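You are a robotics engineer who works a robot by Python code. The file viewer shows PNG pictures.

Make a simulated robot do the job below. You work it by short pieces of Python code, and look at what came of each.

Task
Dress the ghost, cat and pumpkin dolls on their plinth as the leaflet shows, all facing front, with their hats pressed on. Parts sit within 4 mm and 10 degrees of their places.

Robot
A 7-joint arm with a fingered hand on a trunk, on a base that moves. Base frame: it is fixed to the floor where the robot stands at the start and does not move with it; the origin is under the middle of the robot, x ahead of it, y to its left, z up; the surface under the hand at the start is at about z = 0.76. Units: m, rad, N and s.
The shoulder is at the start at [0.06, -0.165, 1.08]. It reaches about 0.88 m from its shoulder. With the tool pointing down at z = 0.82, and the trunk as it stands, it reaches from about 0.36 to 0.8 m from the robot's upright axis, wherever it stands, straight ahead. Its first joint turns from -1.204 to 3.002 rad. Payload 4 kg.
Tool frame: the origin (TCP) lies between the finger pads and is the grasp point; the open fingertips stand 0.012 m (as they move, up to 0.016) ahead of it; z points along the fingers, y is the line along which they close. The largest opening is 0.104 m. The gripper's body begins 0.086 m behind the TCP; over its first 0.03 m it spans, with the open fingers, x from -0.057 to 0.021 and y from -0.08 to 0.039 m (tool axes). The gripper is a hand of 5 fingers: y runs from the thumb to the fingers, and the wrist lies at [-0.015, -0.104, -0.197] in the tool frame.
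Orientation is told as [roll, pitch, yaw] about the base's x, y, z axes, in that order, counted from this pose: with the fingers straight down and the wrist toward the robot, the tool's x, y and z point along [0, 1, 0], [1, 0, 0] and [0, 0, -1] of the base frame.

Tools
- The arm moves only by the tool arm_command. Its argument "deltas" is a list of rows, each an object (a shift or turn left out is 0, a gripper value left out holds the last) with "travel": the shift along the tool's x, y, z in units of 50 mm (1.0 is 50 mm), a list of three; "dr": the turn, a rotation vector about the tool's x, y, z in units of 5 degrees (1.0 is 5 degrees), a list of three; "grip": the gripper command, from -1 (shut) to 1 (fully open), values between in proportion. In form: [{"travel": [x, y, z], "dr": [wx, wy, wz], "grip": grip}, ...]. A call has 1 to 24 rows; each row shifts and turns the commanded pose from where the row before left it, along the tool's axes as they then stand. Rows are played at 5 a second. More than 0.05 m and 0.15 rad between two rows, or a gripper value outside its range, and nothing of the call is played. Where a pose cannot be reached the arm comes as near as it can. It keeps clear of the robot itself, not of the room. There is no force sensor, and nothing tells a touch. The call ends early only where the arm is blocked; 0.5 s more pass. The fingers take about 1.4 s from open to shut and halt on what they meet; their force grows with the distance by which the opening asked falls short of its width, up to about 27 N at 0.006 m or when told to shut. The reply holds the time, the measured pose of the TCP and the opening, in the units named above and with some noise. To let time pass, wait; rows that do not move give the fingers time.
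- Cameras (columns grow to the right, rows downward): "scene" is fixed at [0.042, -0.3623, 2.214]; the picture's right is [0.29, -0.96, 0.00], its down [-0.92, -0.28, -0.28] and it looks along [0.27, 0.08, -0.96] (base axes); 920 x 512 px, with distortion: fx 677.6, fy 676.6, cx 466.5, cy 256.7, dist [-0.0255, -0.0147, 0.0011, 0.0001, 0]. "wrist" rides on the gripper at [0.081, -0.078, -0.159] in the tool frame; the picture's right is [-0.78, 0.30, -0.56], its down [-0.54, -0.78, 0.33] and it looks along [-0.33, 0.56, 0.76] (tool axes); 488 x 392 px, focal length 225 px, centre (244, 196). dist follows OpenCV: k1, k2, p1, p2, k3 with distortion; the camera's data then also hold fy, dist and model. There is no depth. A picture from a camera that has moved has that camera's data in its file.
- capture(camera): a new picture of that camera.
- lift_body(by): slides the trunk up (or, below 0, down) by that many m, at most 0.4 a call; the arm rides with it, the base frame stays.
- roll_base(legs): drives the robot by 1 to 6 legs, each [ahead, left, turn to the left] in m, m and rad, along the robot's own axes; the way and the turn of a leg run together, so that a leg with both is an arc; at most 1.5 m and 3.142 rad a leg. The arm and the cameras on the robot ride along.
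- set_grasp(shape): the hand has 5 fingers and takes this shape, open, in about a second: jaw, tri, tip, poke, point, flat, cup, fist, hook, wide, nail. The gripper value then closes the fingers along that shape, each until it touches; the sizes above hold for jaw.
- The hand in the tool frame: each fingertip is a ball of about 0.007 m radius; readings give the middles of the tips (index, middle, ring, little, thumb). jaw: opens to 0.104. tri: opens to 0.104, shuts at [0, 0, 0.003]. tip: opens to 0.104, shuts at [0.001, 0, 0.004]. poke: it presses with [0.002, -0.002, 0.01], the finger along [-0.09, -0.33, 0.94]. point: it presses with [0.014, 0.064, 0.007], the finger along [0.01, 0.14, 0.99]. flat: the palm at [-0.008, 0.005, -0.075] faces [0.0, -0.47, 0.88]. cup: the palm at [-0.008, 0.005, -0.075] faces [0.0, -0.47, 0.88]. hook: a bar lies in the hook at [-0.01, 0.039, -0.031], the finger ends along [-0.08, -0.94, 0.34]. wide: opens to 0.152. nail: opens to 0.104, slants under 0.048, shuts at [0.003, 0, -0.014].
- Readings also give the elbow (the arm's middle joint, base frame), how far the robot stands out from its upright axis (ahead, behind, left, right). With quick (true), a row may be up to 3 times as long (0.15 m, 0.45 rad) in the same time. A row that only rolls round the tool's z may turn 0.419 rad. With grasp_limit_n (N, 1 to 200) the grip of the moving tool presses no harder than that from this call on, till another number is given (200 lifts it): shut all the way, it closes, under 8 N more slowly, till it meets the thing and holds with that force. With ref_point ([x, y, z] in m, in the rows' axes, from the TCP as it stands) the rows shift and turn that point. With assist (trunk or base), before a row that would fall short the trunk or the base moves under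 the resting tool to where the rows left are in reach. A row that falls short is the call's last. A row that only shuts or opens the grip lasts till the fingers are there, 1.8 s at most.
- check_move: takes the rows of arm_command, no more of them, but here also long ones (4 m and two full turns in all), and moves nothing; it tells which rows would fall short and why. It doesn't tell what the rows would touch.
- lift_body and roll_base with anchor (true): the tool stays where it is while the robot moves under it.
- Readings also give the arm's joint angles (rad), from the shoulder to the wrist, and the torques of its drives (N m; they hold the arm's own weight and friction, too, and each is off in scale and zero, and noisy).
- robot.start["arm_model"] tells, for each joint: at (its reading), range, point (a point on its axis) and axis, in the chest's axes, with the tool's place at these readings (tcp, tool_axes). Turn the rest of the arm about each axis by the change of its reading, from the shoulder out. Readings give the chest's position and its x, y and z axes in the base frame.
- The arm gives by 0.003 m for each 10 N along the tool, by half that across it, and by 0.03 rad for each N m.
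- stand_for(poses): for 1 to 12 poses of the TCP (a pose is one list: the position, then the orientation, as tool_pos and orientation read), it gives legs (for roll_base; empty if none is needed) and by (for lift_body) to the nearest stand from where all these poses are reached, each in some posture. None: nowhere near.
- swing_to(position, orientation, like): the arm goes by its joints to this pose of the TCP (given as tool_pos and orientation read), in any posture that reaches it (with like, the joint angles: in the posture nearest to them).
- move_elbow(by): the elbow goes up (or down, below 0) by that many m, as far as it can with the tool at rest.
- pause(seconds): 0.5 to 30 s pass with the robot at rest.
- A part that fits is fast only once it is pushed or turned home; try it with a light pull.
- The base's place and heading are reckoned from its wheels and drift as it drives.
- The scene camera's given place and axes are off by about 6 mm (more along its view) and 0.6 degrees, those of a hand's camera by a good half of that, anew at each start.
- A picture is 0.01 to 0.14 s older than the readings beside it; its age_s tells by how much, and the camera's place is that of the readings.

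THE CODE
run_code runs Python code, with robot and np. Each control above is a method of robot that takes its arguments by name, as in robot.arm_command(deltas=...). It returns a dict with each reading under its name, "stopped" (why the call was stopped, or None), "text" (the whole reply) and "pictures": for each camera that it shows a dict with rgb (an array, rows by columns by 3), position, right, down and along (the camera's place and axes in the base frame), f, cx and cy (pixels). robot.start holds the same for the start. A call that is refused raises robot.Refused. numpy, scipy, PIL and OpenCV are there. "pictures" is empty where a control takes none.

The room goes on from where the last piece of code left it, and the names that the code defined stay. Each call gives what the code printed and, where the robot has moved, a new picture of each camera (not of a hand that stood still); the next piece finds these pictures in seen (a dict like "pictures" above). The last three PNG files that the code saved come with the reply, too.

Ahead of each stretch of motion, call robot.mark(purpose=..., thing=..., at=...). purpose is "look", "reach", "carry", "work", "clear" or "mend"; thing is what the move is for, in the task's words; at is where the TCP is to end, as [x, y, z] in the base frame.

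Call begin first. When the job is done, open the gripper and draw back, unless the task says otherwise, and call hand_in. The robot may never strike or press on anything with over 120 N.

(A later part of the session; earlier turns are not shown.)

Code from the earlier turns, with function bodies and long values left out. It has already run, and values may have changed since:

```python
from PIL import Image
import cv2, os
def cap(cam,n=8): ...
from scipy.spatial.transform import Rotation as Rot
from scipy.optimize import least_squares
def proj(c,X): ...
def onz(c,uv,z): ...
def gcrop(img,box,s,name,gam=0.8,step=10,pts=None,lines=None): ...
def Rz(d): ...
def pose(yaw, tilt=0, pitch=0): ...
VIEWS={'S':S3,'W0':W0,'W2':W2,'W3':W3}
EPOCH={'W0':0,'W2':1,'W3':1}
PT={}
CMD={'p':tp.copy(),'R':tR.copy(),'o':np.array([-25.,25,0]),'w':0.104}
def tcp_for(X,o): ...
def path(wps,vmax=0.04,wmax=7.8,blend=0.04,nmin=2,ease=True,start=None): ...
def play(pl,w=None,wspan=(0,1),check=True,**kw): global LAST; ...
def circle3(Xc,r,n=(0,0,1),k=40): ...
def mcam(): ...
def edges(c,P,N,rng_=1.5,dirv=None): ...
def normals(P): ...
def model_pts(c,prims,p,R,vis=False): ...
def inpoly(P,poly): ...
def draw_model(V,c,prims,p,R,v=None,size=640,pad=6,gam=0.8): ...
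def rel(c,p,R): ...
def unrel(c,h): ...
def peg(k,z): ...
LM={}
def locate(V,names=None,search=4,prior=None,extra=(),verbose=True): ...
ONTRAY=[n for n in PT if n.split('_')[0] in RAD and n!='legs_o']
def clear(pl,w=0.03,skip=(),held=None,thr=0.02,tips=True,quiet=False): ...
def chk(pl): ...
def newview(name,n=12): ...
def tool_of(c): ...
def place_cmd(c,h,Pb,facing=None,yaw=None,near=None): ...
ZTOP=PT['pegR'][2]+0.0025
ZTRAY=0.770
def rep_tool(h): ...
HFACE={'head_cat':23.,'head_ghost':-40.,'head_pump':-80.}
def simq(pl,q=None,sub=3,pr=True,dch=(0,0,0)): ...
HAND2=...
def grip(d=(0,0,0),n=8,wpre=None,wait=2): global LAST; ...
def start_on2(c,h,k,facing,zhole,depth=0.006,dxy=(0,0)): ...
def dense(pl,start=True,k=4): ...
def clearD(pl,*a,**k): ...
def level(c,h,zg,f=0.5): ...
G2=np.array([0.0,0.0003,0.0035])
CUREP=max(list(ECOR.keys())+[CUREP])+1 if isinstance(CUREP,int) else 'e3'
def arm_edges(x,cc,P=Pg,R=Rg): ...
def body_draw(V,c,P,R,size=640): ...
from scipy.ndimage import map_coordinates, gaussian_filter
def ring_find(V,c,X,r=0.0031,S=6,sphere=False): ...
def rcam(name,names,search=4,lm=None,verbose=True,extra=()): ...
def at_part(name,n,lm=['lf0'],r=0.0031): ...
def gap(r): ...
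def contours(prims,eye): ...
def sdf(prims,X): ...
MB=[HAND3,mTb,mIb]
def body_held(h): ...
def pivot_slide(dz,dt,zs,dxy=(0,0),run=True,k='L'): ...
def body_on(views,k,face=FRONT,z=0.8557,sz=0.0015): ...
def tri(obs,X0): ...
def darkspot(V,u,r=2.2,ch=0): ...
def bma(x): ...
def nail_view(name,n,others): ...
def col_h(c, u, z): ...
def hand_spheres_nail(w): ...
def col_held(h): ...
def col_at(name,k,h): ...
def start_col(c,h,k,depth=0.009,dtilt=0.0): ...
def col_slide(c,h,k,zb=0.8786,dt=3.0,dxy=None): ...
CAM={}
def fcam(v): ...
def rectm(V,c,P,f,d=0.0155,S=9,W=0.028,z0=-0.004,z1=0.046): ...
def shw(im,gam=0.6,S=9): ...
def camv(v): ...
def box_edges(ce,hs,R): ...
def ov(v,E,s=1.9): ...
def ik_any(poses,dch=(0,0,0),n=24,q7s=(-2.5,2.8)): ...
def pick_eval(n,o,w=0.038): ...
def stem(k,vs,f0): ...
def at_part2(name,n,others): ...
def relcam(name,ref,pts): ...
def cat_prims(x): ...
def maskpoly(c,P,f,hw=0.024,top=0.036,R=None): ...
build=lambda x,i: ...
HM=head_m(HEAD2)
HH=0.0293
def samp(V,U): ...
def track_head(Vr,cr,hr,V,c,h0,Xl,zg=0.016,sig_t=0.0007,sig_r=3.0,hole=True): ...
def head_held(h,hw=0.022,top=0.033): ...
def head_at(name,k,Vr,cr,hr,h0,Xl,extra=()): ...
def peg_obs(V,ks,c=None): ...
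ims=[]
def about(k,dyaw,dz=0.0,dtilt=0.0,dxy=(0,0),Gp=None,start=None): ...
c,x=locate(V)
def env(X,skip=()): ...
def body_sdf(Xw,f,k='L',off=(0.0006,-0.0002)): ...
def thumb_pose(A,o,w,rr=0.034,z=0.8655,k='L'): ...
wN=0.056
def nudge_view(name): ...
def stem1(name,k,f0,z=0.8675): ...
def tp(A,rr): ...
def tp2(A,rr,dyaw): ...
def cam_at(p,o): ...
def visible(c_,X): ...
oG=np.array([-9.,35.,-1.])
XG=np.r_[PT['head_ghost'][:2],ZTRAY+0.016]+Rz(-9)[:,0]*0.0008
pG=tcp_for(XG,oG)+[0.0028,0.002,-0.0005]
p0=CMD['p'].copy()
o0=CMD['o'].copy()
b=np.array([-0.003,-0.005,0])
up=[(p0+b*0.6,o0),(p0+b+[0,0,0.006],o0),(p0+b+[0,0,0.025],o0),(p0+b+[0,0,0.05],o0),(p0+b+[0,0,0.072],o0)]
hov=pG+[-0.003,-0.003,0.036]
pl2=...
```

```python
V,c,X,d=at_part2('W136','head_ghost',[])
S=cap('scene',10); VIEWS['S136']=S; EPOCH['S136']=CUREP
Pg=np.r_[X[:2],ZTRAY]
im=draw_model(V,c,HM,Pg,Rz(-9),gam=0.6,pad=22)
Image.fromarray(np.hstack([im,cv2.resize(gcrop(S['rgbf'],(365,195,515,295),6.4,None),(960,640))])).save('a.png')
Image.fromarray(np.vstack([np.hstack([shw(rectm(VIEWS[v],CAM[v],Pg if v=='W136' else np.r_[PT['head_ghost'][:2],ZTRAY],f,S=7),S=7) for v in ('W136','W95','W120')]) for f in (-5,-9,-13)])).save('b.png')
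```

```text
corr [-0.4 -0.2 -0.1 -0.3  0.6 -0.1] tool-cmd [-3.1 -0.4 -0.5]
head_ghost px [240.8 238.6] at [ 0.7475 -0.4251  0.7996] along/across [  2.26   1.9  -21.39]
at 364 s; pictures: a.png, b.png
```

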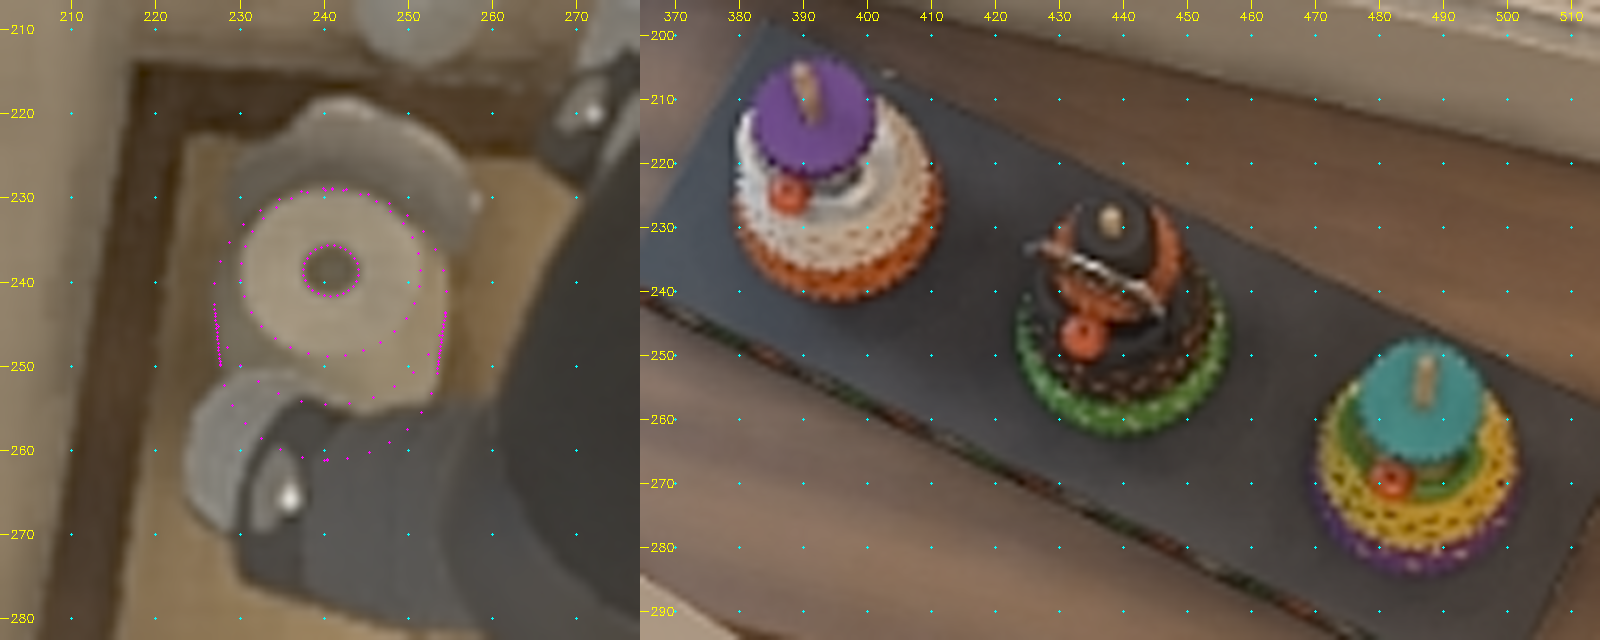

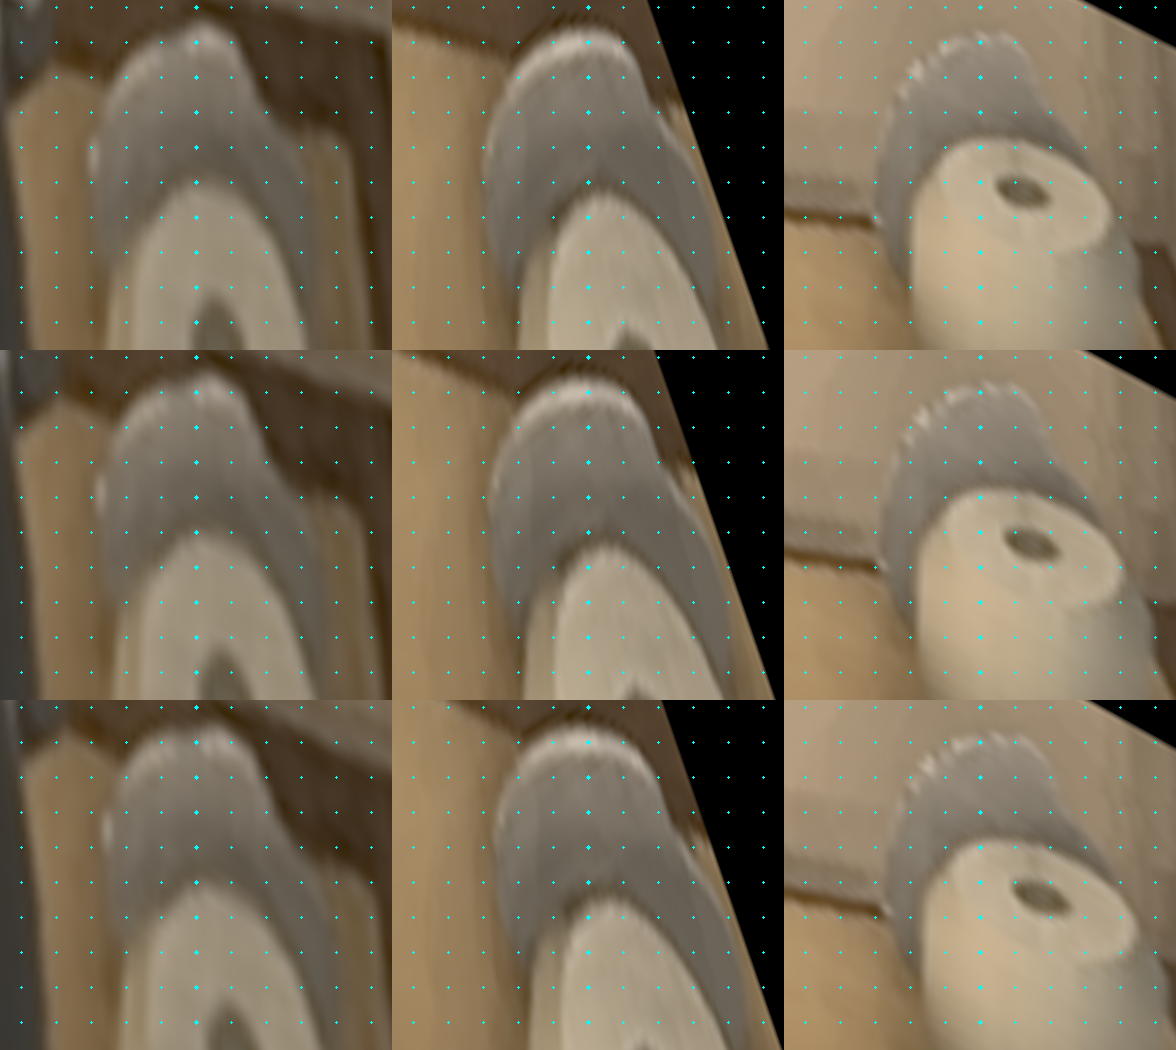

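```python
from scipy.interpolate import CubicSpline
GO=np.array([(-12,8),(-14,15),(-14.7,22),(-13.5,29),(-11,34),(-7,38.5),(-2,41),(2,41.5),(6,39),(8,34),(10,29),(13,25),(16,19),(18,11)],float)*1e-3
tt=np.arange(len(GO)); ts=np.linspace(0,len(GO)-1,80)
def gout(dv,d=0.0153):
    cs_=CubicSpline(tt,GO); T_=cs_(tt,1); N_=np.c_[-T_[:,1],T_[:,0]]; N_/=np.linalg.norm(N_,axis=1)[:,None]
    C=CubicSpline(tt,GO+N_*np.array(dv)[:,None])(ts); return np.c_[np.full(len(C),d),C]
def outline_obs(V,c,p,R,Xl,rg,masks=()):
    Xw=Xl@R.T+p; P=proj(c,Xw); N=normals(P); E,st=edges(V,P,N,rg)
    eye=R.T@(c['position']-p); dv=eye-Xl; dv/=np.linalg.norm(dv,axis=1)[:,None]; t=np.arange(0.001,0.06,0.001)
    v=sdf(HM[:3],Xl[:,None]+t[None,:,None]*dv[:,None]).min(1)>0.0012
    v&=(P[:,0]>3)&(P[:,1]>3)
    for m in masks: v&=~inpoly(P,m)
    return E,N,np.clip((st-2)/8,0,1)*v
vs=['W136','W95','W92','W120','W121']; Ps={}
for v in vs:
    c_=CAM[v] if v in CAM else fcam(v); u=ring_find(VIEWS[v],c_,PT['head_ghost'],0.0031,2); Ps[v]=np.r_[onz(c_,u,ZTRAY+HH)[:2],ZTRAY]
for f0 in (-2,-10):
    x=np.r_[f0,0.0,np.zeros(len(GO))]
    for rg in (2.5,1.5,1.2,1.0):
        O=[outline_obs(VIEWS[v],CAM[v],Ps[v],Rz(x[0]),gout(x[2:]*1e-3,0.0153+x[1]*1e-3),rg,[MB[2]] if v=='W136' else []) for v in vs]
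        f=lambda y:np.concatenate([o[2]*((proj(CAM[v],gout(y[2:]*1e-3,0.0153+y[1]*1e-3)@Rz(y[0]).T+Ps[v])-o[0])*o[1]).sum(1)/0.4 for v,o in zip(vs,O)]+[y[1:2]/0.3,y[2:]/1.5])
        s=least_squares(f,x,loss='soft_l1'); x=s.x
    print(x.round(1),np.sqrt(np.linalg.inv(s.jac.T@s.jac)[0,0]).round(2),s.cost)
XGO=gout(x[2:]*1e-3,0.0153+x[1]*1e-3); fG=x[0]
ims=[]
for v in vs[:4]:
    c_=CAM[v]; u=proj(c_,Ps[v]+[0.008,0,0.025]); hh=int(0.032*225/((Ps[v]-c_['position'])@c_['along'])); b=(max(0,int(u[0])-hh),max(0,int(u[1])-hh),max(0,int(u[0])-hh)+2*hh,max(0,int(u[1])-hh)+2*hh)
    ims.append(cv2.resize(gcrop(VIEWS[v]['rgbf'],b,480/(2*hh),None,gam=0.6,lines=[proj(c_,XGO@Rz(fG).T+Ps[v])]),(480,480)))
Image.fromarray(np.hstack(ims)).save('a.png')
```

```text
Traceback (most recent call last):
  File "code392", line 20, in <module>
    O=[outline_obs(VIEWS[v],CAM[v],Ps[v],Rz(x[0]),gout(x[2:]*1e-3,0.0153+x[1]*1e-3),rg,[MB[2]] if v=='W136' else []) for v in vs]
       ~~~~~~~~~~~^^^^^^^^^^^^^^^^^^^^^^^^^^^^^^^^^^^^^^^^^^^^^^^^^^^^^^^^^^^^^^^^^^^^^^^^^^^^^^^^^^^^^^^^^^^^^^^^^^
  File "code392", line 8, in outline_obs
    Xw=Xl@R.T+p; P=proj(c,Xw); N=normals(P); E,st=edges(V,P,N,rg)
                                                  ~~~~~^^^^^^^^^^
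  File "code32", line 11, in edges
    k=Gm.argmax(1); st=Gm.max(1); ok=(k>0)&(k<len(tt)-1)
ValueError: attempt to get argmax of an empty sequence
at 364 s; pictures: none, as the robot has not moved
```

```python
print({v:(proj(CAM[v],gout(np.zeros(len(GO)))@Rz(-5).T+Ps[v])[[0,40,79]]).round(1).tolist() for v in vs})
```

```text
{'W136': [[254.6, 236.6], [244.0, 218.9], [227.7, 229.8]], 'W95': [[59.9, 233.0], [20.8, 223.5], [4.7, 248.9]], 'W92': [[56.7, 229.7], [15.5, 219.2], [-0.5, 245.8]], 'W120': [[143.7, 55.7], [131.4, 14.1], [112.4, 37.4]], 'W121': [[148.2, 44.2], [136.1, -0.9], [115.9, 24.7]]}
at 364 s; pictures: none, as the robot has not moved
```

```python
def samp(V,U): return np.stack([map_coordinates(V['rgbf'][...,k],[U[...,1],U[...,0]],order=1,mode='nearest') for k in range(3)],-1)
for f0 in (-2,-10):
    x=np.r_[f0,0.0,np.zeros(len(GO))]
    for rg in (2.5,1.5,1.2,1.0):
        O=[outline_obs(VIEWS[v],CAM[v],Ps[v],Rz(x[0]),gout(x[2:]*1e-3,0.0153+x[1]*1e-3),rg,[MB[2]] if v=='W136' else []) for v in vs]
        f=lambda y:np.concatenate([o[2]*((proj(CAM[v],gout(y[2:]*1e-3,0.0153+y[1]*1e-3)@Rz(y[0]).T+Ps[v])-o[0])*o[1]).sum(1)/0.4 for v,o in zip(vs,O)]+[y[1:2]/0.3,y[2:]/1.5])
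        s=least_squares(f,x,loss='soft_l1'); x=s.x
    print(x.round(1),np.sqrt(np.linalg.inv(s.jac.T@s.jac)[0,0]).round(2),s.cost)
XGO=gout(x[2:]*1e-3,0.0153+x[1]*1e-3); fG=x[0]
ims=[]
for v in vs[:4]:
    c_=CAM[v]; u=proj(c_,Ps[v]+[0.008,0,0.025]); hh=int(0.032*225/((Ps[v]-c_['position'])@c_['along'])); b=(max(0,int(u[0])-hh),max(0,int(u[1])-hh),max(0,int(u[0])-hh)+2*hh,max(0,int(u[1])-hh)+2*hh)
    ims.append(cv2.resize(gcrop(VIEWS[v]['rgbf'],b,480/(2*hh),None,gam=0.6,lines=[proj(c_,XGO@Rz(fG).T+Ps[v])]),(480,480)))
Image.fromarray(np.hstack(ims)).save('a.png')
```

```text
[-3.   0.2  1.8  1.1  0.7  0.2  0.3  0.1 -0.  -0.3 -0.5 -0.6  0.3  0.6 -0.4 -0.1] 0.51 85.21525302822987
[-3.5  0.3  1.6  1.1  0.5  0.1  0.2  0.  -0.1 -0.3 -0.4 -0.5  0.2  0.7 -0.4  1. ] 0.52 90.47670798685384
at 364 s; pictures: a.png
```

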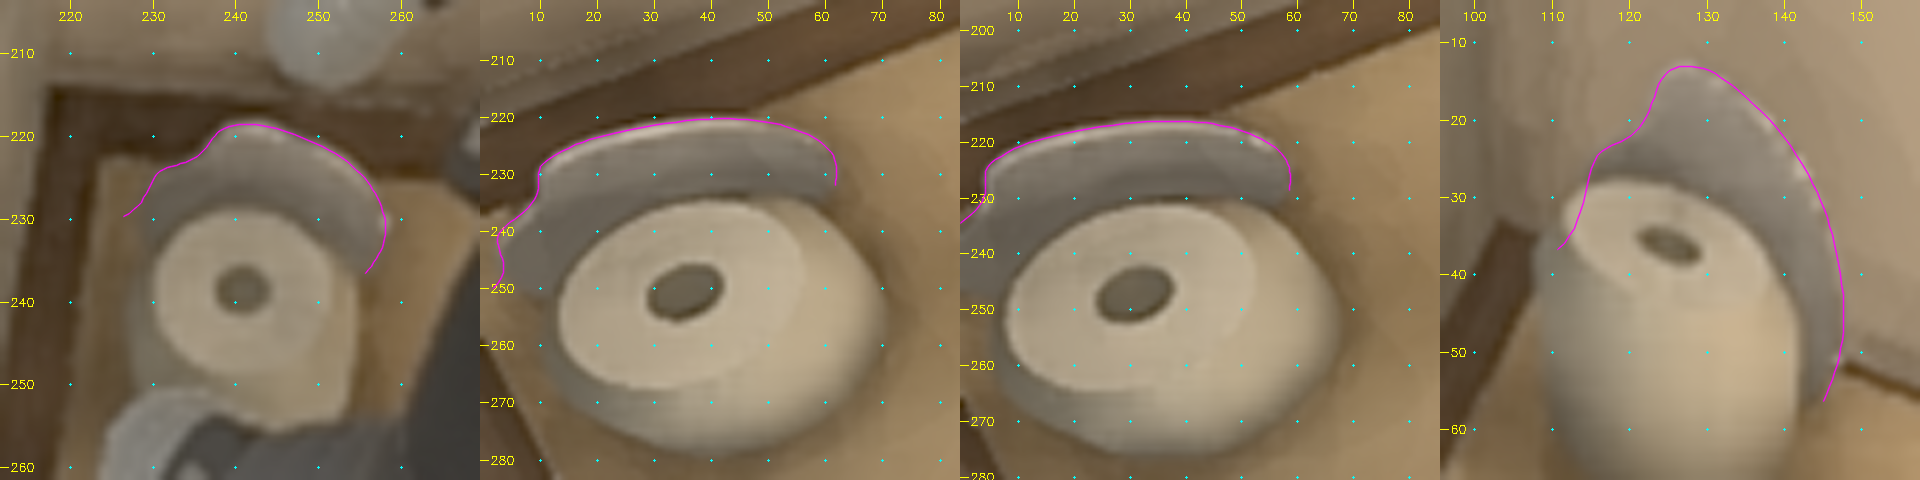

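```python
HFACE['head_ghost']=-3.3
oG2=np.array([-5.,32.,-1.]); X0=CMD['p']+CMD['R']@G2; o0=CMD['o'].copy(); dd=np.array([d[0],d[1],0])+Rz(-5)[:,0]*0.0011
pl=[]
for f,z in ((0.6,-0.003),(1,-0.010),(1,-0.021),(1,-0.030),(1,-0.0345)):
    o=o0+(oG2-o0)*min(1,-z/0.021); pl.append((X0+dd*f+[0,0,z]-pose(*o)@G2,o))
clearD(pl,0.04,thr=0.025,skip=('head_ghost',))
r=play(pl)
```

```text
clearance mm: [(-1, 'wall', 'index', 12), (8, 'table', 'ttip', 20), (16, 'leaflet', 'cam', 14), (20, 'box', 'ttip', 4)]
t 365.1 stopped None pos [ 0.7496 -0.4276  0.7893] err mm [-1.6 -1.  -0.7] rot err mrad [ 0.  9. -7.] w 0.0416 
  q [0.981, 0.604, -1.347, 0.785, 1.937, -0.412, -0.017] elbow [0.3397, -0.5634, 1.0876] tq [22.43, 2.89, 5.19, 3.15, 0.25, 1.09, 0.05] tips [-0.0007, 0.0265, 0.0037] [0.0004, -0.0277, 0.0031] trunk [-0.737, 0.173]
at 365 s; pictures: scene, wrist
```

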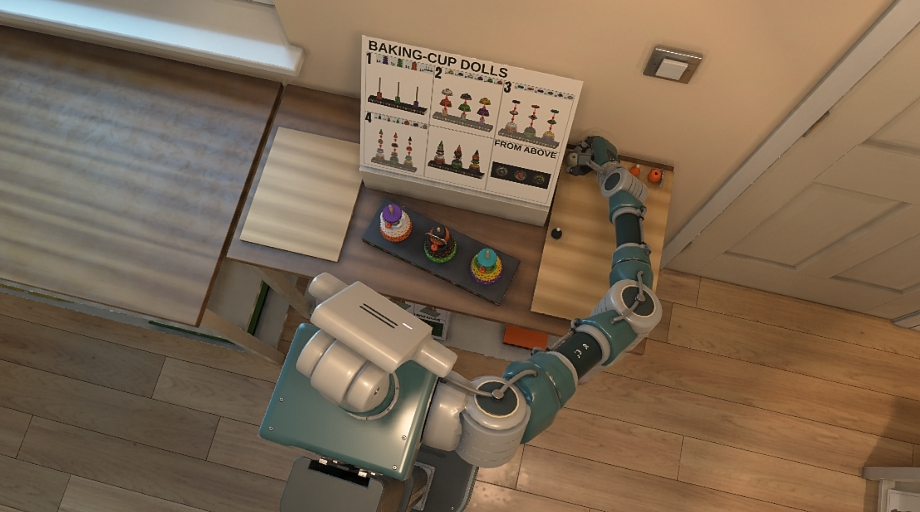

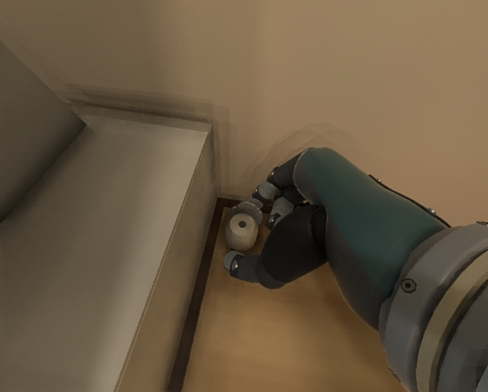

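```python
V,c,X,d=at_part2('W137','head_ghost',[])
def ghost_draw(V,c,p,R,b=(205,190,285,270)):
    L=[proj(c,XGO@R.T+p),proj(c,circle3(p+R[:,2]*HH,0.0031,R[:,2],k=25)),proj(c,circle3(p+R[:,2]*HH,0.0104,R[:,2],k=41))]
    return np.hstack([gcrop(V['rgbf'],b,9,None,gam=0.6,lines=L),gcrop(V['rgbf'],b,9,None,gam=0.6)])
Image.fromarray(ghost_draw(V,c,np.r_[X[:2],ZTRAY],Rz(-3.3))).save('a.png')
```

```text
corr [-0.2 -0.  -0.  -0.   0.3 -0. ] tool-cmd [-3.8 -1.3 -1.5]
head_ghost px [242.  223.8] at [ 0.7475 -0.4251  0.7996] along/across [-0.48  0.93 14.06]
at 365 s; pictures: a.png
```

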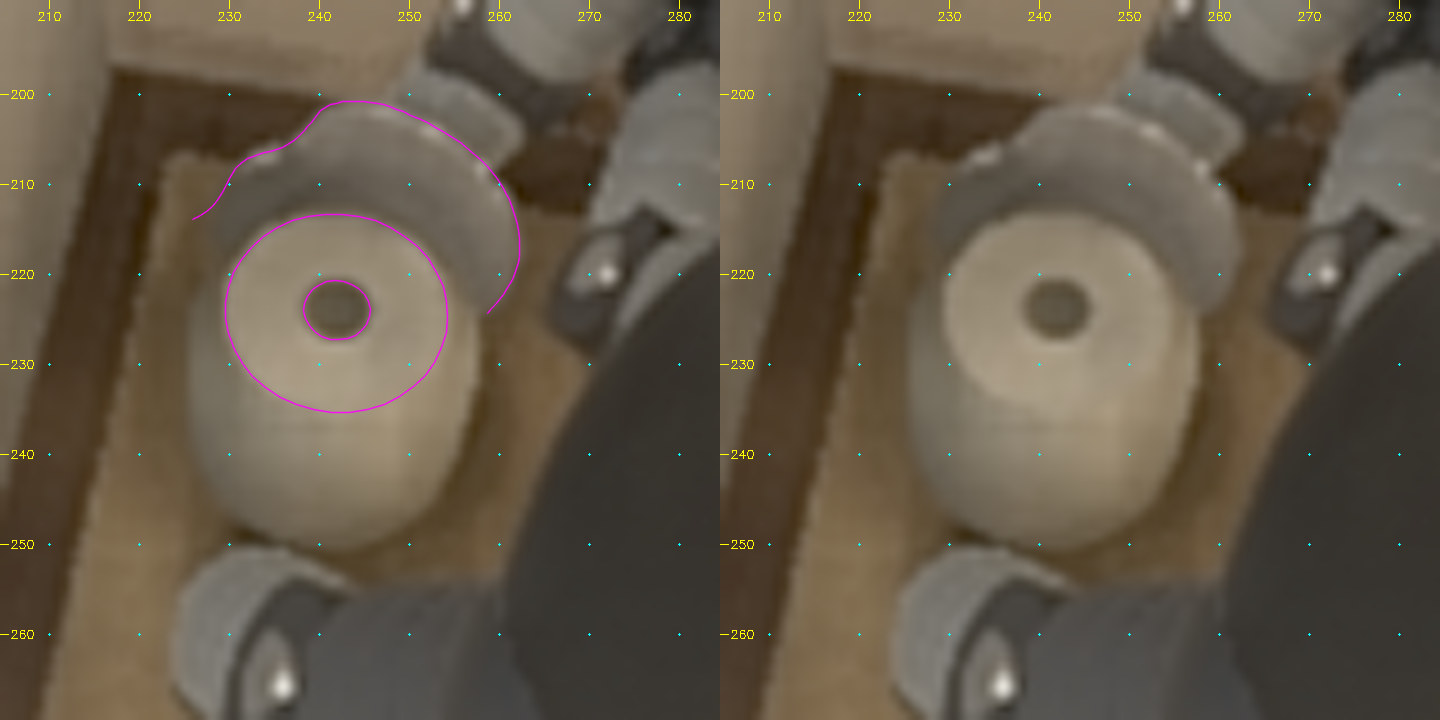

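```python
c137=c; X137=X.copy()
r=grip(Rz(-5)@np.array([0.0002,0.0006,0.0003]),n=6); print(gap(r))
```

```text
t 366.9 stopped None pos [ 0.7494 -0.4267  0.7897] err mm [-2.  -0.7 -0.6] rot err mrad [ 0.  9. -7.] w 0.0284 
  q [0.983, 0.6, -1.349, 0.782, 1.934, -0.412, -0.014] elbow [0.3407, -0.56, 1.0849] tq [22.87, 2.7, 5.28, 2.85, 0.38, 0.96, 0.0] tips [0.0011, 0.0202, 0.0034] [0.0003, -0.0197, 0.0032] trunk [-0.737, 0.173]
0.0259
at 367 s; pictures: scene, wrist
```

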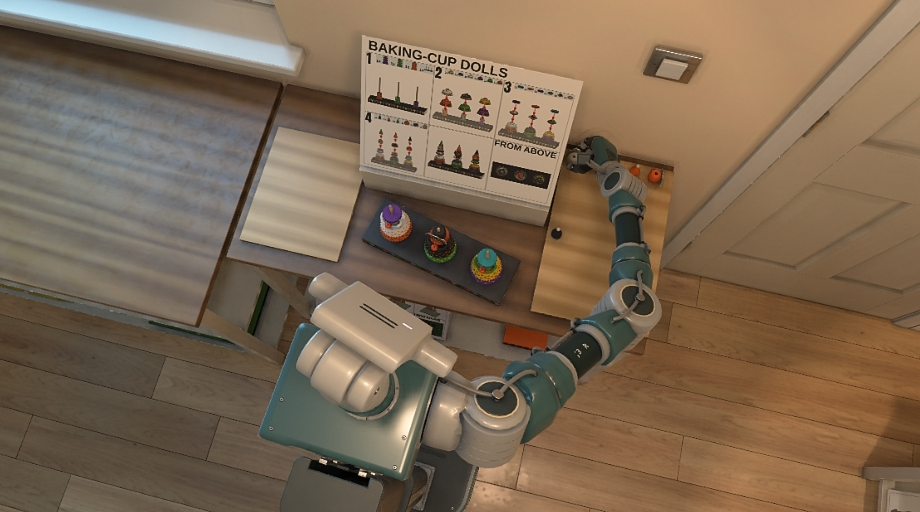

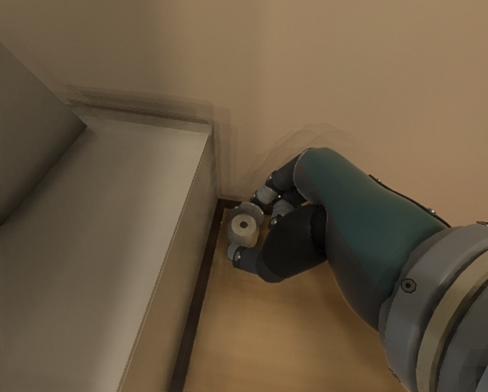

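```python
V=newview('W138'); c=relcam('W138','W137',[((217,197),0.76),((223,206),0.768),((212,124),0.86),((85,120),0.86)])
MG=[MB[0],MB[1],MB[2],[(262,200),(290,200),(290,260),(264,260)]]
def fit_ghost(V,c,h0,ref=None,sig_t=(0.7,0.7,0.7),sig_r=(3,3,4),zg=0.0158,masks=None,rngs=(2,1.5,1,0.8)):
    masks=MG if masks is None else masks
    p0,R0=unrel(c,h0); g0=p0+R0@[0,0,zg]; XO=XGO[:62]
    def P(x): R=Rot.from_rotvec(np.radians(x[3:])).as_matrix()@R0; return g0+x[:3]*1e-3-R@[0,0,zg],R
    x=np.zeros(6)
    for rg in rngs:
        p,R=P(x); E1,N1,w1=outline_obs(V,c,p,R,XO,rg,[MB[0],MB[1]])
        Pm,N2,v=model_pts(c,HM,p,R,vis=True)
        for m in masks: v&=~inpoly(Pm,m)
        E2,st=edges(V,Pm,N2,rg); w2=np.clip((st-2)/8,0,1)*v
        def f(y):
            p,R=P(y); return np.r_[w1*((proj(c,XO@R.T+p)-E1)*N1).sum(1)/0.4,w2*((model_pts(c,HM,p,R)-E2)*N2).sum(1)/0.4,y[:3]/sig_t,y[3:]/sig_r]
        s=least_squares(f,x,loss='soft_l1',f_scale=0.8); x=s.x
    p,R=P(x); print('shift',x[:3].round(2),'rot',x[3:].round(2),'sd',np.sqrt(np.diag(np.linalg.inv(s.jac.T@s.jac))).round(1),'| axis',R[:,2].round(3),'facing',round(np.degrees(np.arctan2(R[1,0],R[0,0])),1),'bottom',p)
    return rel(c,p,R)
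hr=rel(c137,np.r_[X137[:2],ZTRAY],Rz(-3.3))
hb=fit_ghost(VIEWS['W137'],c137,hr,sig_t=(1,1,0.4))
h=fit_ghost(V,c,hr,sig_t=(1,1,0.4)); rep_tool(h)
Image.fromarray(ghost_draw(V,c,*unrel(c,h))).save('a.png')
```

```text
relcam 4 [-0.8 -0.3  0.   1.   0.1  0.5] 0.05
shift [-0.38 -0.11  0.89] rot [ 0.02 -0.65 -0.19] sd [0.3 0.1 0.5 0.3 0.5 0.5] | axis [-0.011 -0.     1.   ] facing -3.5 bottom [ 0.7473 -0.4252  0.7709]
shift [ 0.26 -1.33  0.13] rot [-0.67 -1.6  -0.34] sd [0.3 0.1 0.4 0.3 0.9 0.8] | axis [-0.029  0.011  1.   ] facing -3.6 bottom [ 0.7491 -0.4259  0.7705]
axis point nearest the pinch [-0.3 -0.1 -0.2] at height 15.4 axis in tool [ 0.536  -0.023  -0.8439] side axis in tool [ 0.843  -0.0384  0.5365]
at 367 s; pictures: a.png
```

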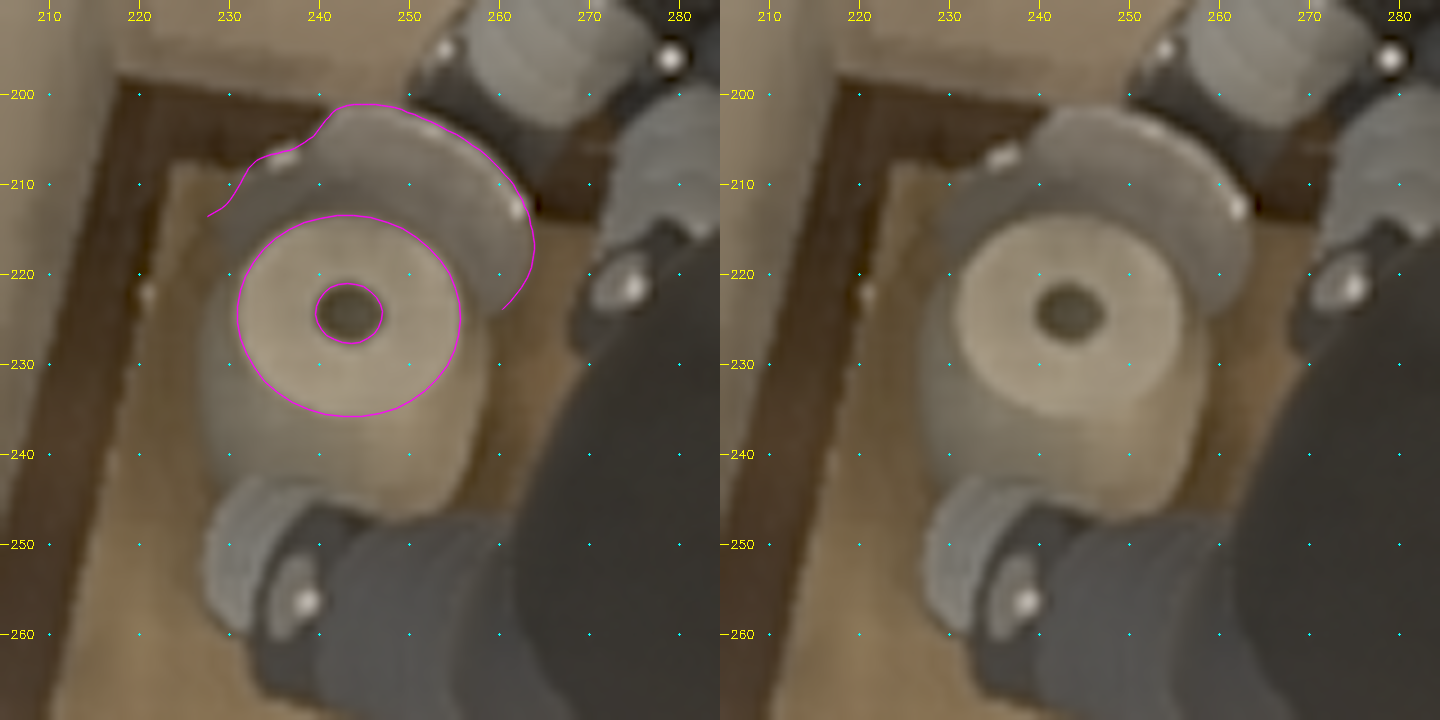

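```python
hg=level(c,h,0.0158,0.5); c138=c
def ghost_held(h): return head_held(h,0.017,0.042)
pa,oa=place_cmd(c,hg,peg('L',ZTOP+0.012),yaw=62); pa=pa+[0.001,-0.001,0.002]; print(pa,oa)
p0=CMD['p'].copy(); o0=CMD['o'].copy()
up=[(p0+[-0.0005,-0.0005,0.004],o0),(p0+[-0.003,-0.003,0.014],o0)]
pl=up+path([(p0+[-0.03,-0.025,0.06],o0),(np.array([0.58,-0.47,0.94]),(0,32,0)),(np.array([0.485,-0.33,0.985]),(25,32,0)),(np.array([0.465,-0.16,0.985]),oa-[6,0,0]),(pa+[0,0,0.016],oa),(pa,oa)],blend=0.04,vmax=0.033,start=up[-1])
cl=clearD(pl,0.026,held=ghost_held(hg),thr=0.03,skip=('head_ghost',)); ok=chk(pl)
tw=path([(pa+[0,0,-0.022],oa),(pa+[0,0,-0.022],(105,16,0)),(pa+[0,0,-0.022],(168.6,10,0)),(pa+[0,0,-0.052],(168.6,10,0))],start=pl[-1],blend=0.001)
clear(tw,0.026,thr=0.04,tips=False)
Q=simq(pl[::2]+[pl[-1]]+tw[::2]+[tw[-1]]); print(chk(pl[1::3]+[pl[-1]]+tw[::2]+[tw[-1]]))
```

```text
[ 0.4748 -0.0901  0.9589] [62.     32.2049  0.5585]
clearance mm: [(-2, 'table', 'held', 0), (2, 'wall', 'index', 0), (10, 'pegL', 'held', 92), (15, 'leaflet', 'cam', 0), (18, 'box', 'held', 0)]
23 rows: every row is in reach
clearance mm: [(2, 'pegL', 'curl', 16), (30, 'dollL', 'thumb', 16)]
[ 0.98  0.6  -1.33  0.78  1.95 -0.43 -0.04] 0.0
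[ 1.02  0.7  -1.4   0.92  1.89 -0.41  0.09] 0.0
[ 1.09  0.91 -1.48  1.24  1.75 -0.39  0.33] 0.0
[ 1.12  1.1  -1.51  1.51  1.65 -0.41  0.46] 0.0
[ 1.14  1.27 -1.5   1.73  1.63 -0.44  0.49] 0.0
[ 1.16  1.32 -1.49  1.89  1.64 -0.5   0.45] 0.0
[ 1.19  1.29 -1.49  2.01  1.63 -0.56  0.43] 0.0
[ 1.22  1.2  -1.49  2.07  1.63 -0.63  0.41] 0.0
[ 1.24  1.01 -1.49  2.02  1.68 -0.7   0.32] 0.0
[ 1.26  0.79 -1.48  1.92  1.75 -0.78  0.21] 0.0
[ 1.26  0.57 -1.49  1.76  1.78 -0.83  0.13] 0.0
[ 1.24  0.48 -1.5   1.67  1.78 -0.83  0.08] 0.0
[ 1.24  0.48 -1.5   1.67  1.78 -0.83  0.08] 0.0
[ 1.2   0.47 -1.51  1.65  1.77 -0.81  0.04] 0.0
[ 1.22  0.4  -1.49  1.55  1.84 -0.97 -0.23] 0.0
[ 1.24  0.32 -1.48  1.47  1.88 -1.1  -0.48] 0.0
[ 1.25  0.25 -1.47  1.38  1.92 -1.24 -0.74] 0.0
[ 1.26  0.17 -1.47  1.29  1.94 -1.38 -0.98] 0.0
[ 1.28  0.09 -1.48  1.19  1.96 -1.53 -1.22] 0.0
[ 1.3   0.01 -1.5   1.1   1.95 -1.66 -1.46] 0.0
[ 1.32 -0.07 -1.53  1.04  1.93 -1.77 -1.69] 0.0
[ 1.28 -0.09 -1.57  0.98  1.89 -1.77 -1.78] 0.0
[ 1.28 -0.09 -1.57  0.98  1.89 -1.77 -1.78] 0.0
19 rows: every row is in reach
True
at 367 s; pictures: scene, wrist
```

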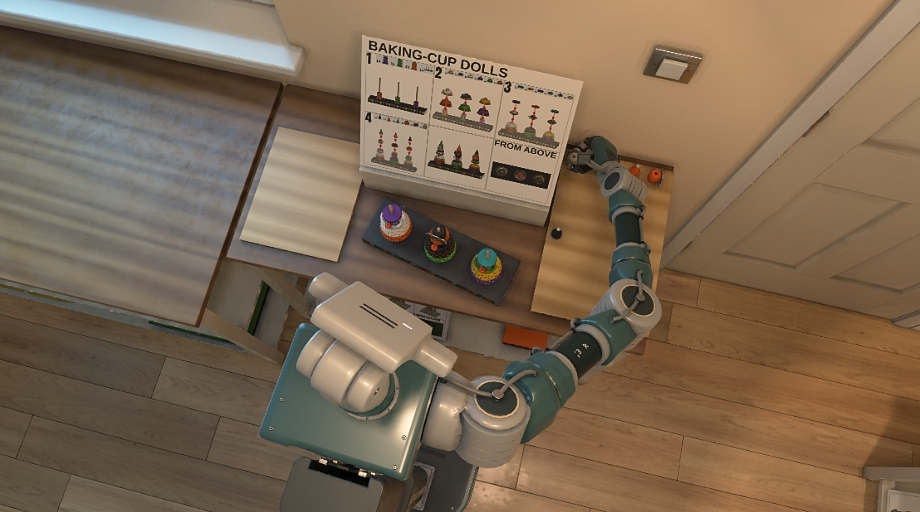

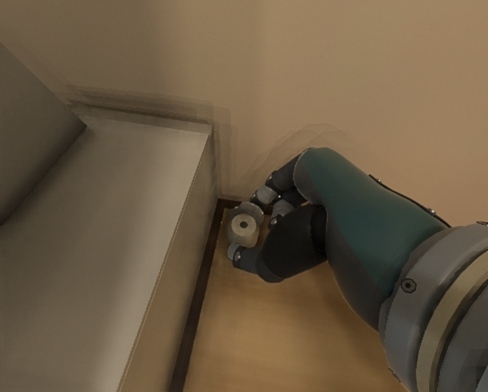

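```python
ONTRAY.remove('head_ghost')
robot.mark(purpose='carry',thing='ghost head',at=[float(a) for a in pa])
r=play(pl[:3]); print(gap(r),r['width'])
if 0.024<gap(r)<0.029: r=play(pl[3:]); print(gap(r))
```

```text
t 368.1 stopped None pos [ 0.7394 -0.4371  0.8165] err mm [-1.4 -1.8 -0.8] rot err mrad [-2.  7. -8.] w 0.0287 
  q [1.063, 0.714, -1.484, 0.955, 1.902, -0.375, 0.147] elbow [0.3322, -0.593, 1.1118] tq [21.87, 2.45, 6.52, 1.41, 0.41, 0.95, -0.03] tips [0.0006, 0.0198, 0.0037] [0.0003, -0.0197, 0.0032] trunk [-0.737, 0.173]
0.0255 0.0287
t 372.6 stopped None pos [ 0.4752 -0.0893  0.9586] err mm [ 0.4  0.8 -0.3] rot err mrad [-3.  4. -6.] w 0.0283 
  q [1.3, 0.471, -1.583, 1.67, 1.833, -0.778, 0.079] elbow [0.3957, -0.5217, 1.1623] tq [21.66, -0.67, 7.82, 3.47, 0.46, 1.13, 0.05] tips [0.0006, 0.0198, 0.0037] [-0.0006, -0.0188, 0.0028] trunk [-0.737, 0.173]
0.0246
at 373 s; pictures: scene, wrist
```

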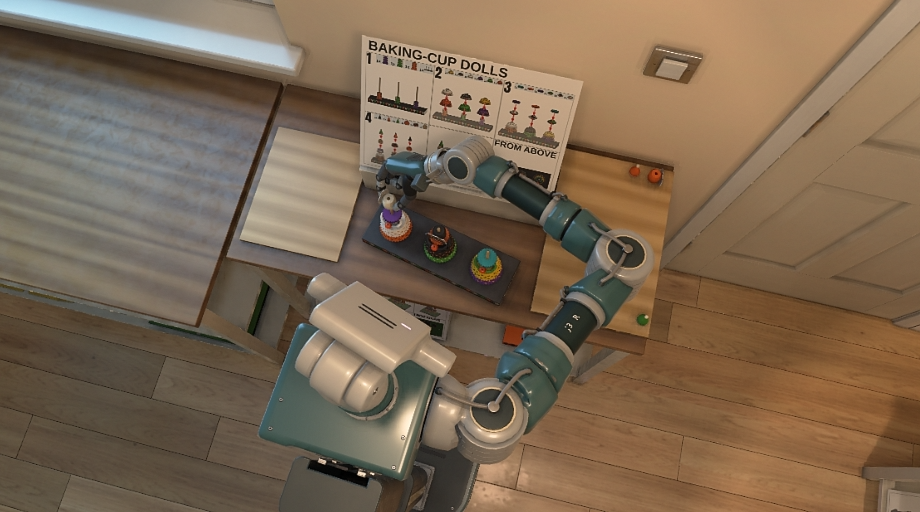

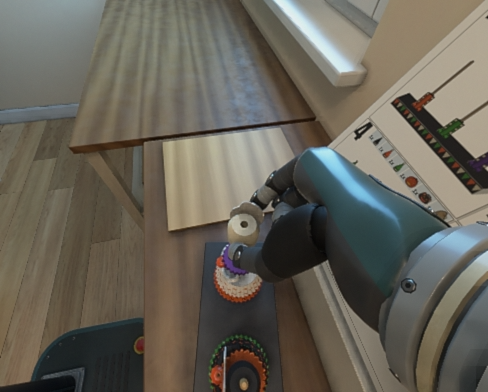

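```python
def ghost_at(name,h0,extra=(),**kw):
    V=newview(name); c,x=locate(V,extra=list(peg_obs(V,['R']))+list(extra),search=5); CAM[name]=c; pt,Rt=tool_of(c); print('tool minus cmd',((pt-CMD['p'])*1e3).round(1),(Rot.from_matrix(Rt@CMD['R'].T).as_rotvec()*1e3).round(0))
    h=fit_ghost(V,c,h0,**kw); p_,R_=unrel(c,h); print('entry minus peg top',((p_-peg('L',ZTOP))*1e3).round(2),'pinch-height point minus axis',((p_+R_[:,2]*0.0155-peg('L',0))*1e3)[:2].round(2))
    Image.fromarray(ghost_draw(V,c,p_,R_)).save('a.png')
    L=[proj(c,circle3(peg(k,z),r_,[0,0,1],k=49)) for k in 'LMR' for z,r_ in ((0.8867,0.0199),(ZTOP,0.0015),(0.9241,0.0031)) if (peg(k,z)-c['position'])@c['along']>0.05]+[proj(c,np.array([PT[n] for n in ('plFL','plFR','plBR','plBL','plFL')])) ] 
    Image.fromarray(gcrop(V['rgbf'],(0,100,340,392),3.6,None,gam=0.7,step=0,lines=L)).save('b.png')
    return V,c,h
V,c,h2=ghost_at('W139',hg)
```

```text
located by 5 corr [-1.  -0.3 -0.2  2.1 -0.  -3.2] res px 0.05
tool minus cmd [-1.7 -0.3 -0.5] [-4.  4. -8.]
shift [ 0.23 -0.07  0.27] rot [-0.21  0.45 -3.21] sd [0.1 0.2 0.4 0.5 0.4 0.9] | axis [0.012 0.007 1.   ] facing 60.8 bottom [ 0.4719 -0.0898  0.9403]
entry minus peg top [-0.7  -1.49 13.73] pinch-height point minus axis [-0.51 -1.37]
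at 373 s; pictures: a.png, b.png
```

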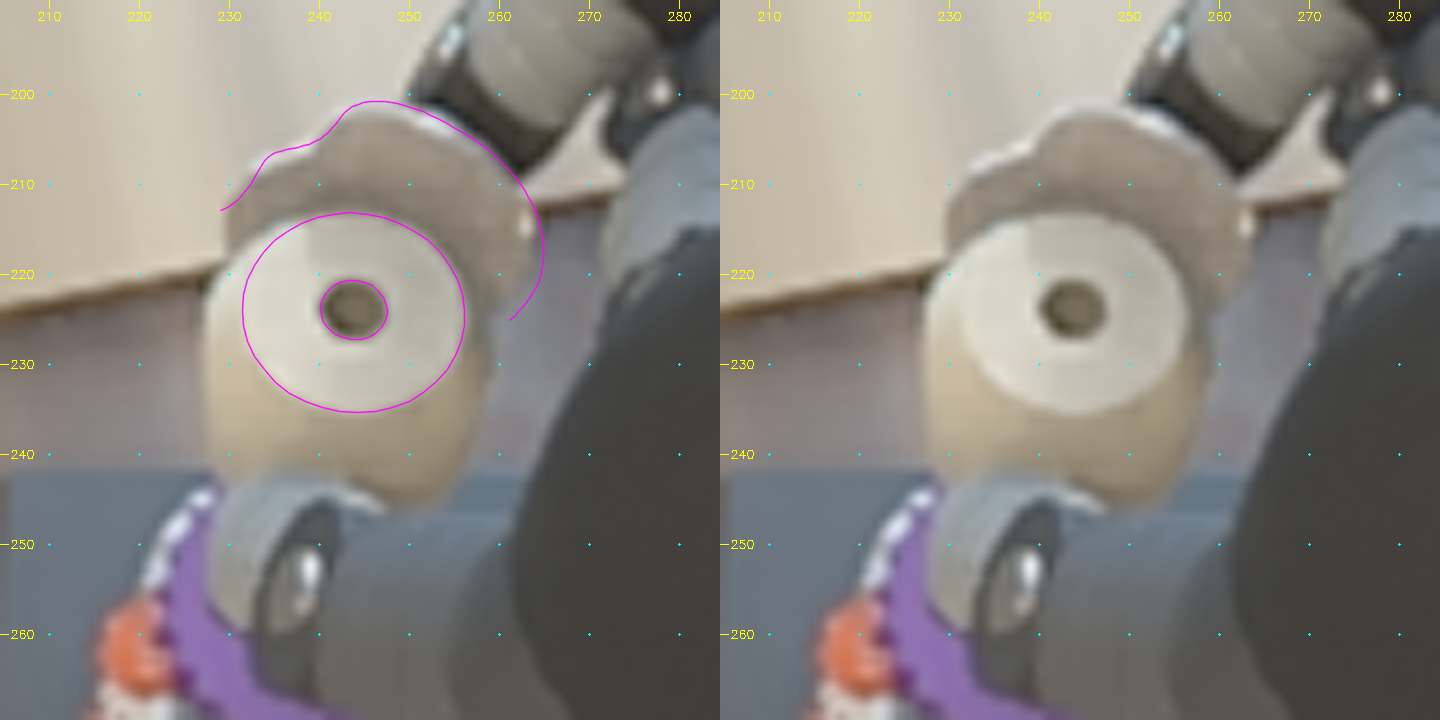

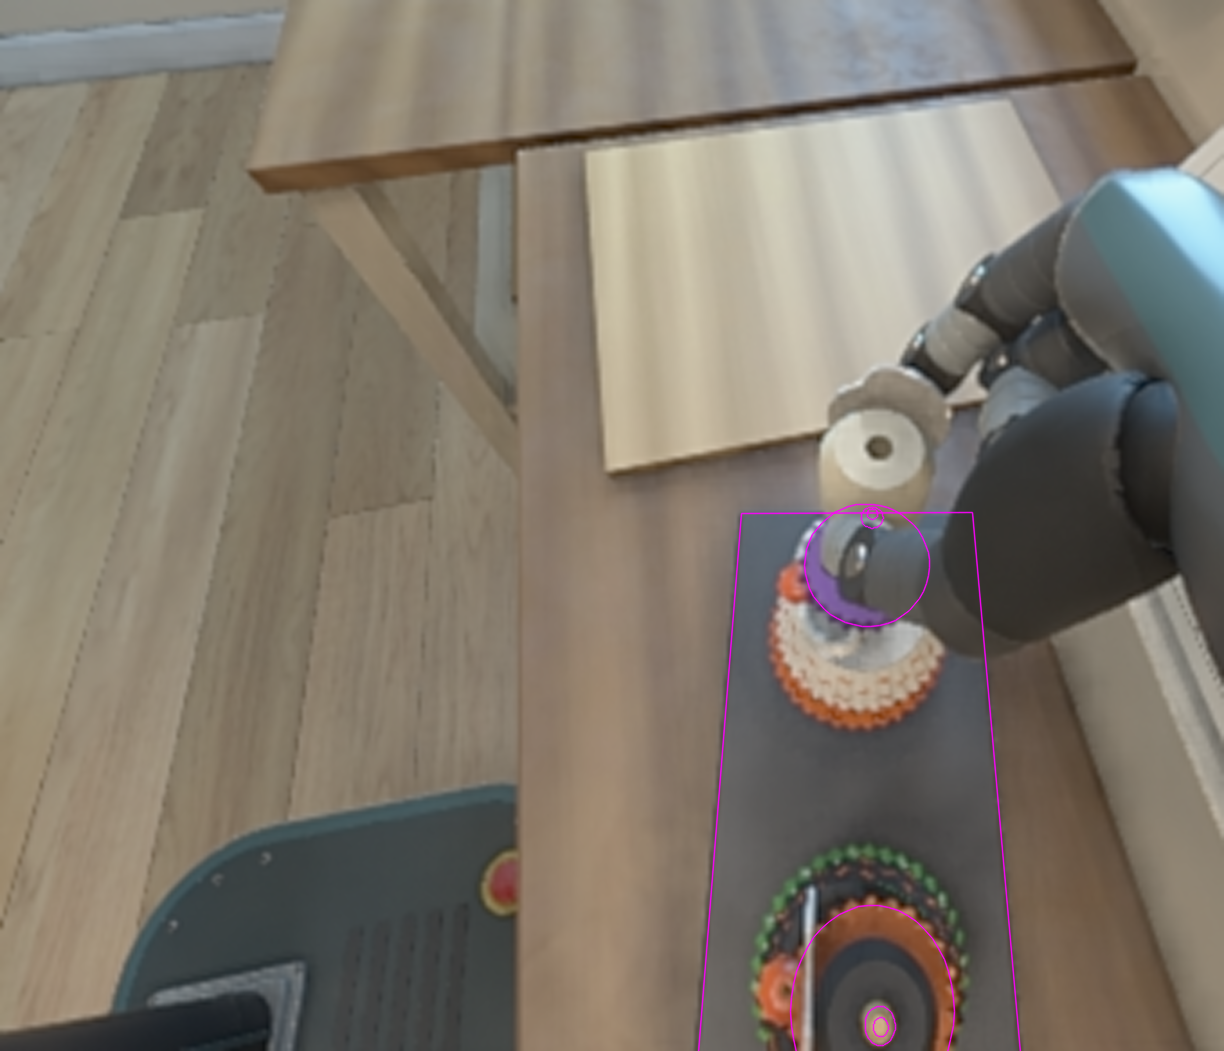

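```python
p_,R_=unrel(c,hg); print((p_-peg('L',ZTOP))*1e3,R_[:,2])
p2,R2=unrel(c,h2); pm=(p_+p2)/2; hm=rel(c,pm,R_)
r=start_on2(c,level(c,hm,0.0158,0.5),'L',None,0.0,depth=0.010); print(gap(r))
```

```text
[-0.7993 -1.3671 13.4574] [0.0043 0.004  1.    ]
move [  0.7   1.4 -13.6] [ 0.1 -0.1 -0.2]
t 374.7 stopped None pos [ 0.4771 -0.0859  0.9337] err mm [ 1.6  2.9 -1.6] rot err mrad [-6.  4. -6.] w 0.0287 
  q [1.253, 0.456, -1.588, 1.628, 1.82, -0.763, 0.035] elbow [0.3944, -0.5154, 1.1446] tq [20.97, -0.41, 8.32, 2.35, 0.49, 1.01, -0.07] tips [-0.0001, 0.0203, 0.0037] [0.0001, -0.0192, 0.0024] trunk [-0.737, 0.173]
0.0255
at 375 s; pictures: scene, wrist
```

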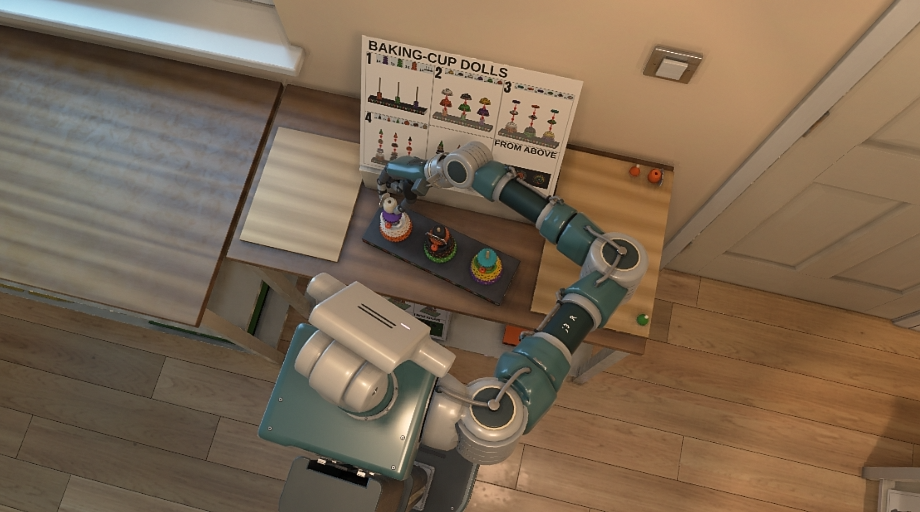

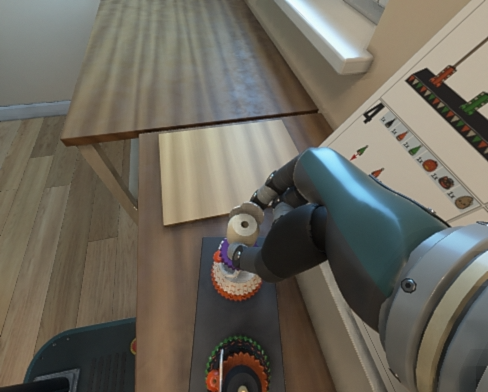

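```python
V,c,h3=ghost_at('W140',h2)
```

```text
located by 5 corr [-1.2 -0.8  0.2 -0.1  0.5 -2.1] res px 0.042
tool minus cmd [ 0.1  0.  -2. ] [-7.  7. -7.]
shift [-0.54 -0.04  0.19] rot [ 0.57  3.71 -0.26] sd [0.1 0.2 0.4 0.6 0.4 1.2] | axis [ 0.078 -0.002  0.997] facing 60.7 bottom [ 0.4729 -0.088   0.9155]
entry minus peg top [  0.27   0.3  -11.09] pinch-height point minus axis [1.48 0.26]
at 375 s; pictures: a.png, b.png
```

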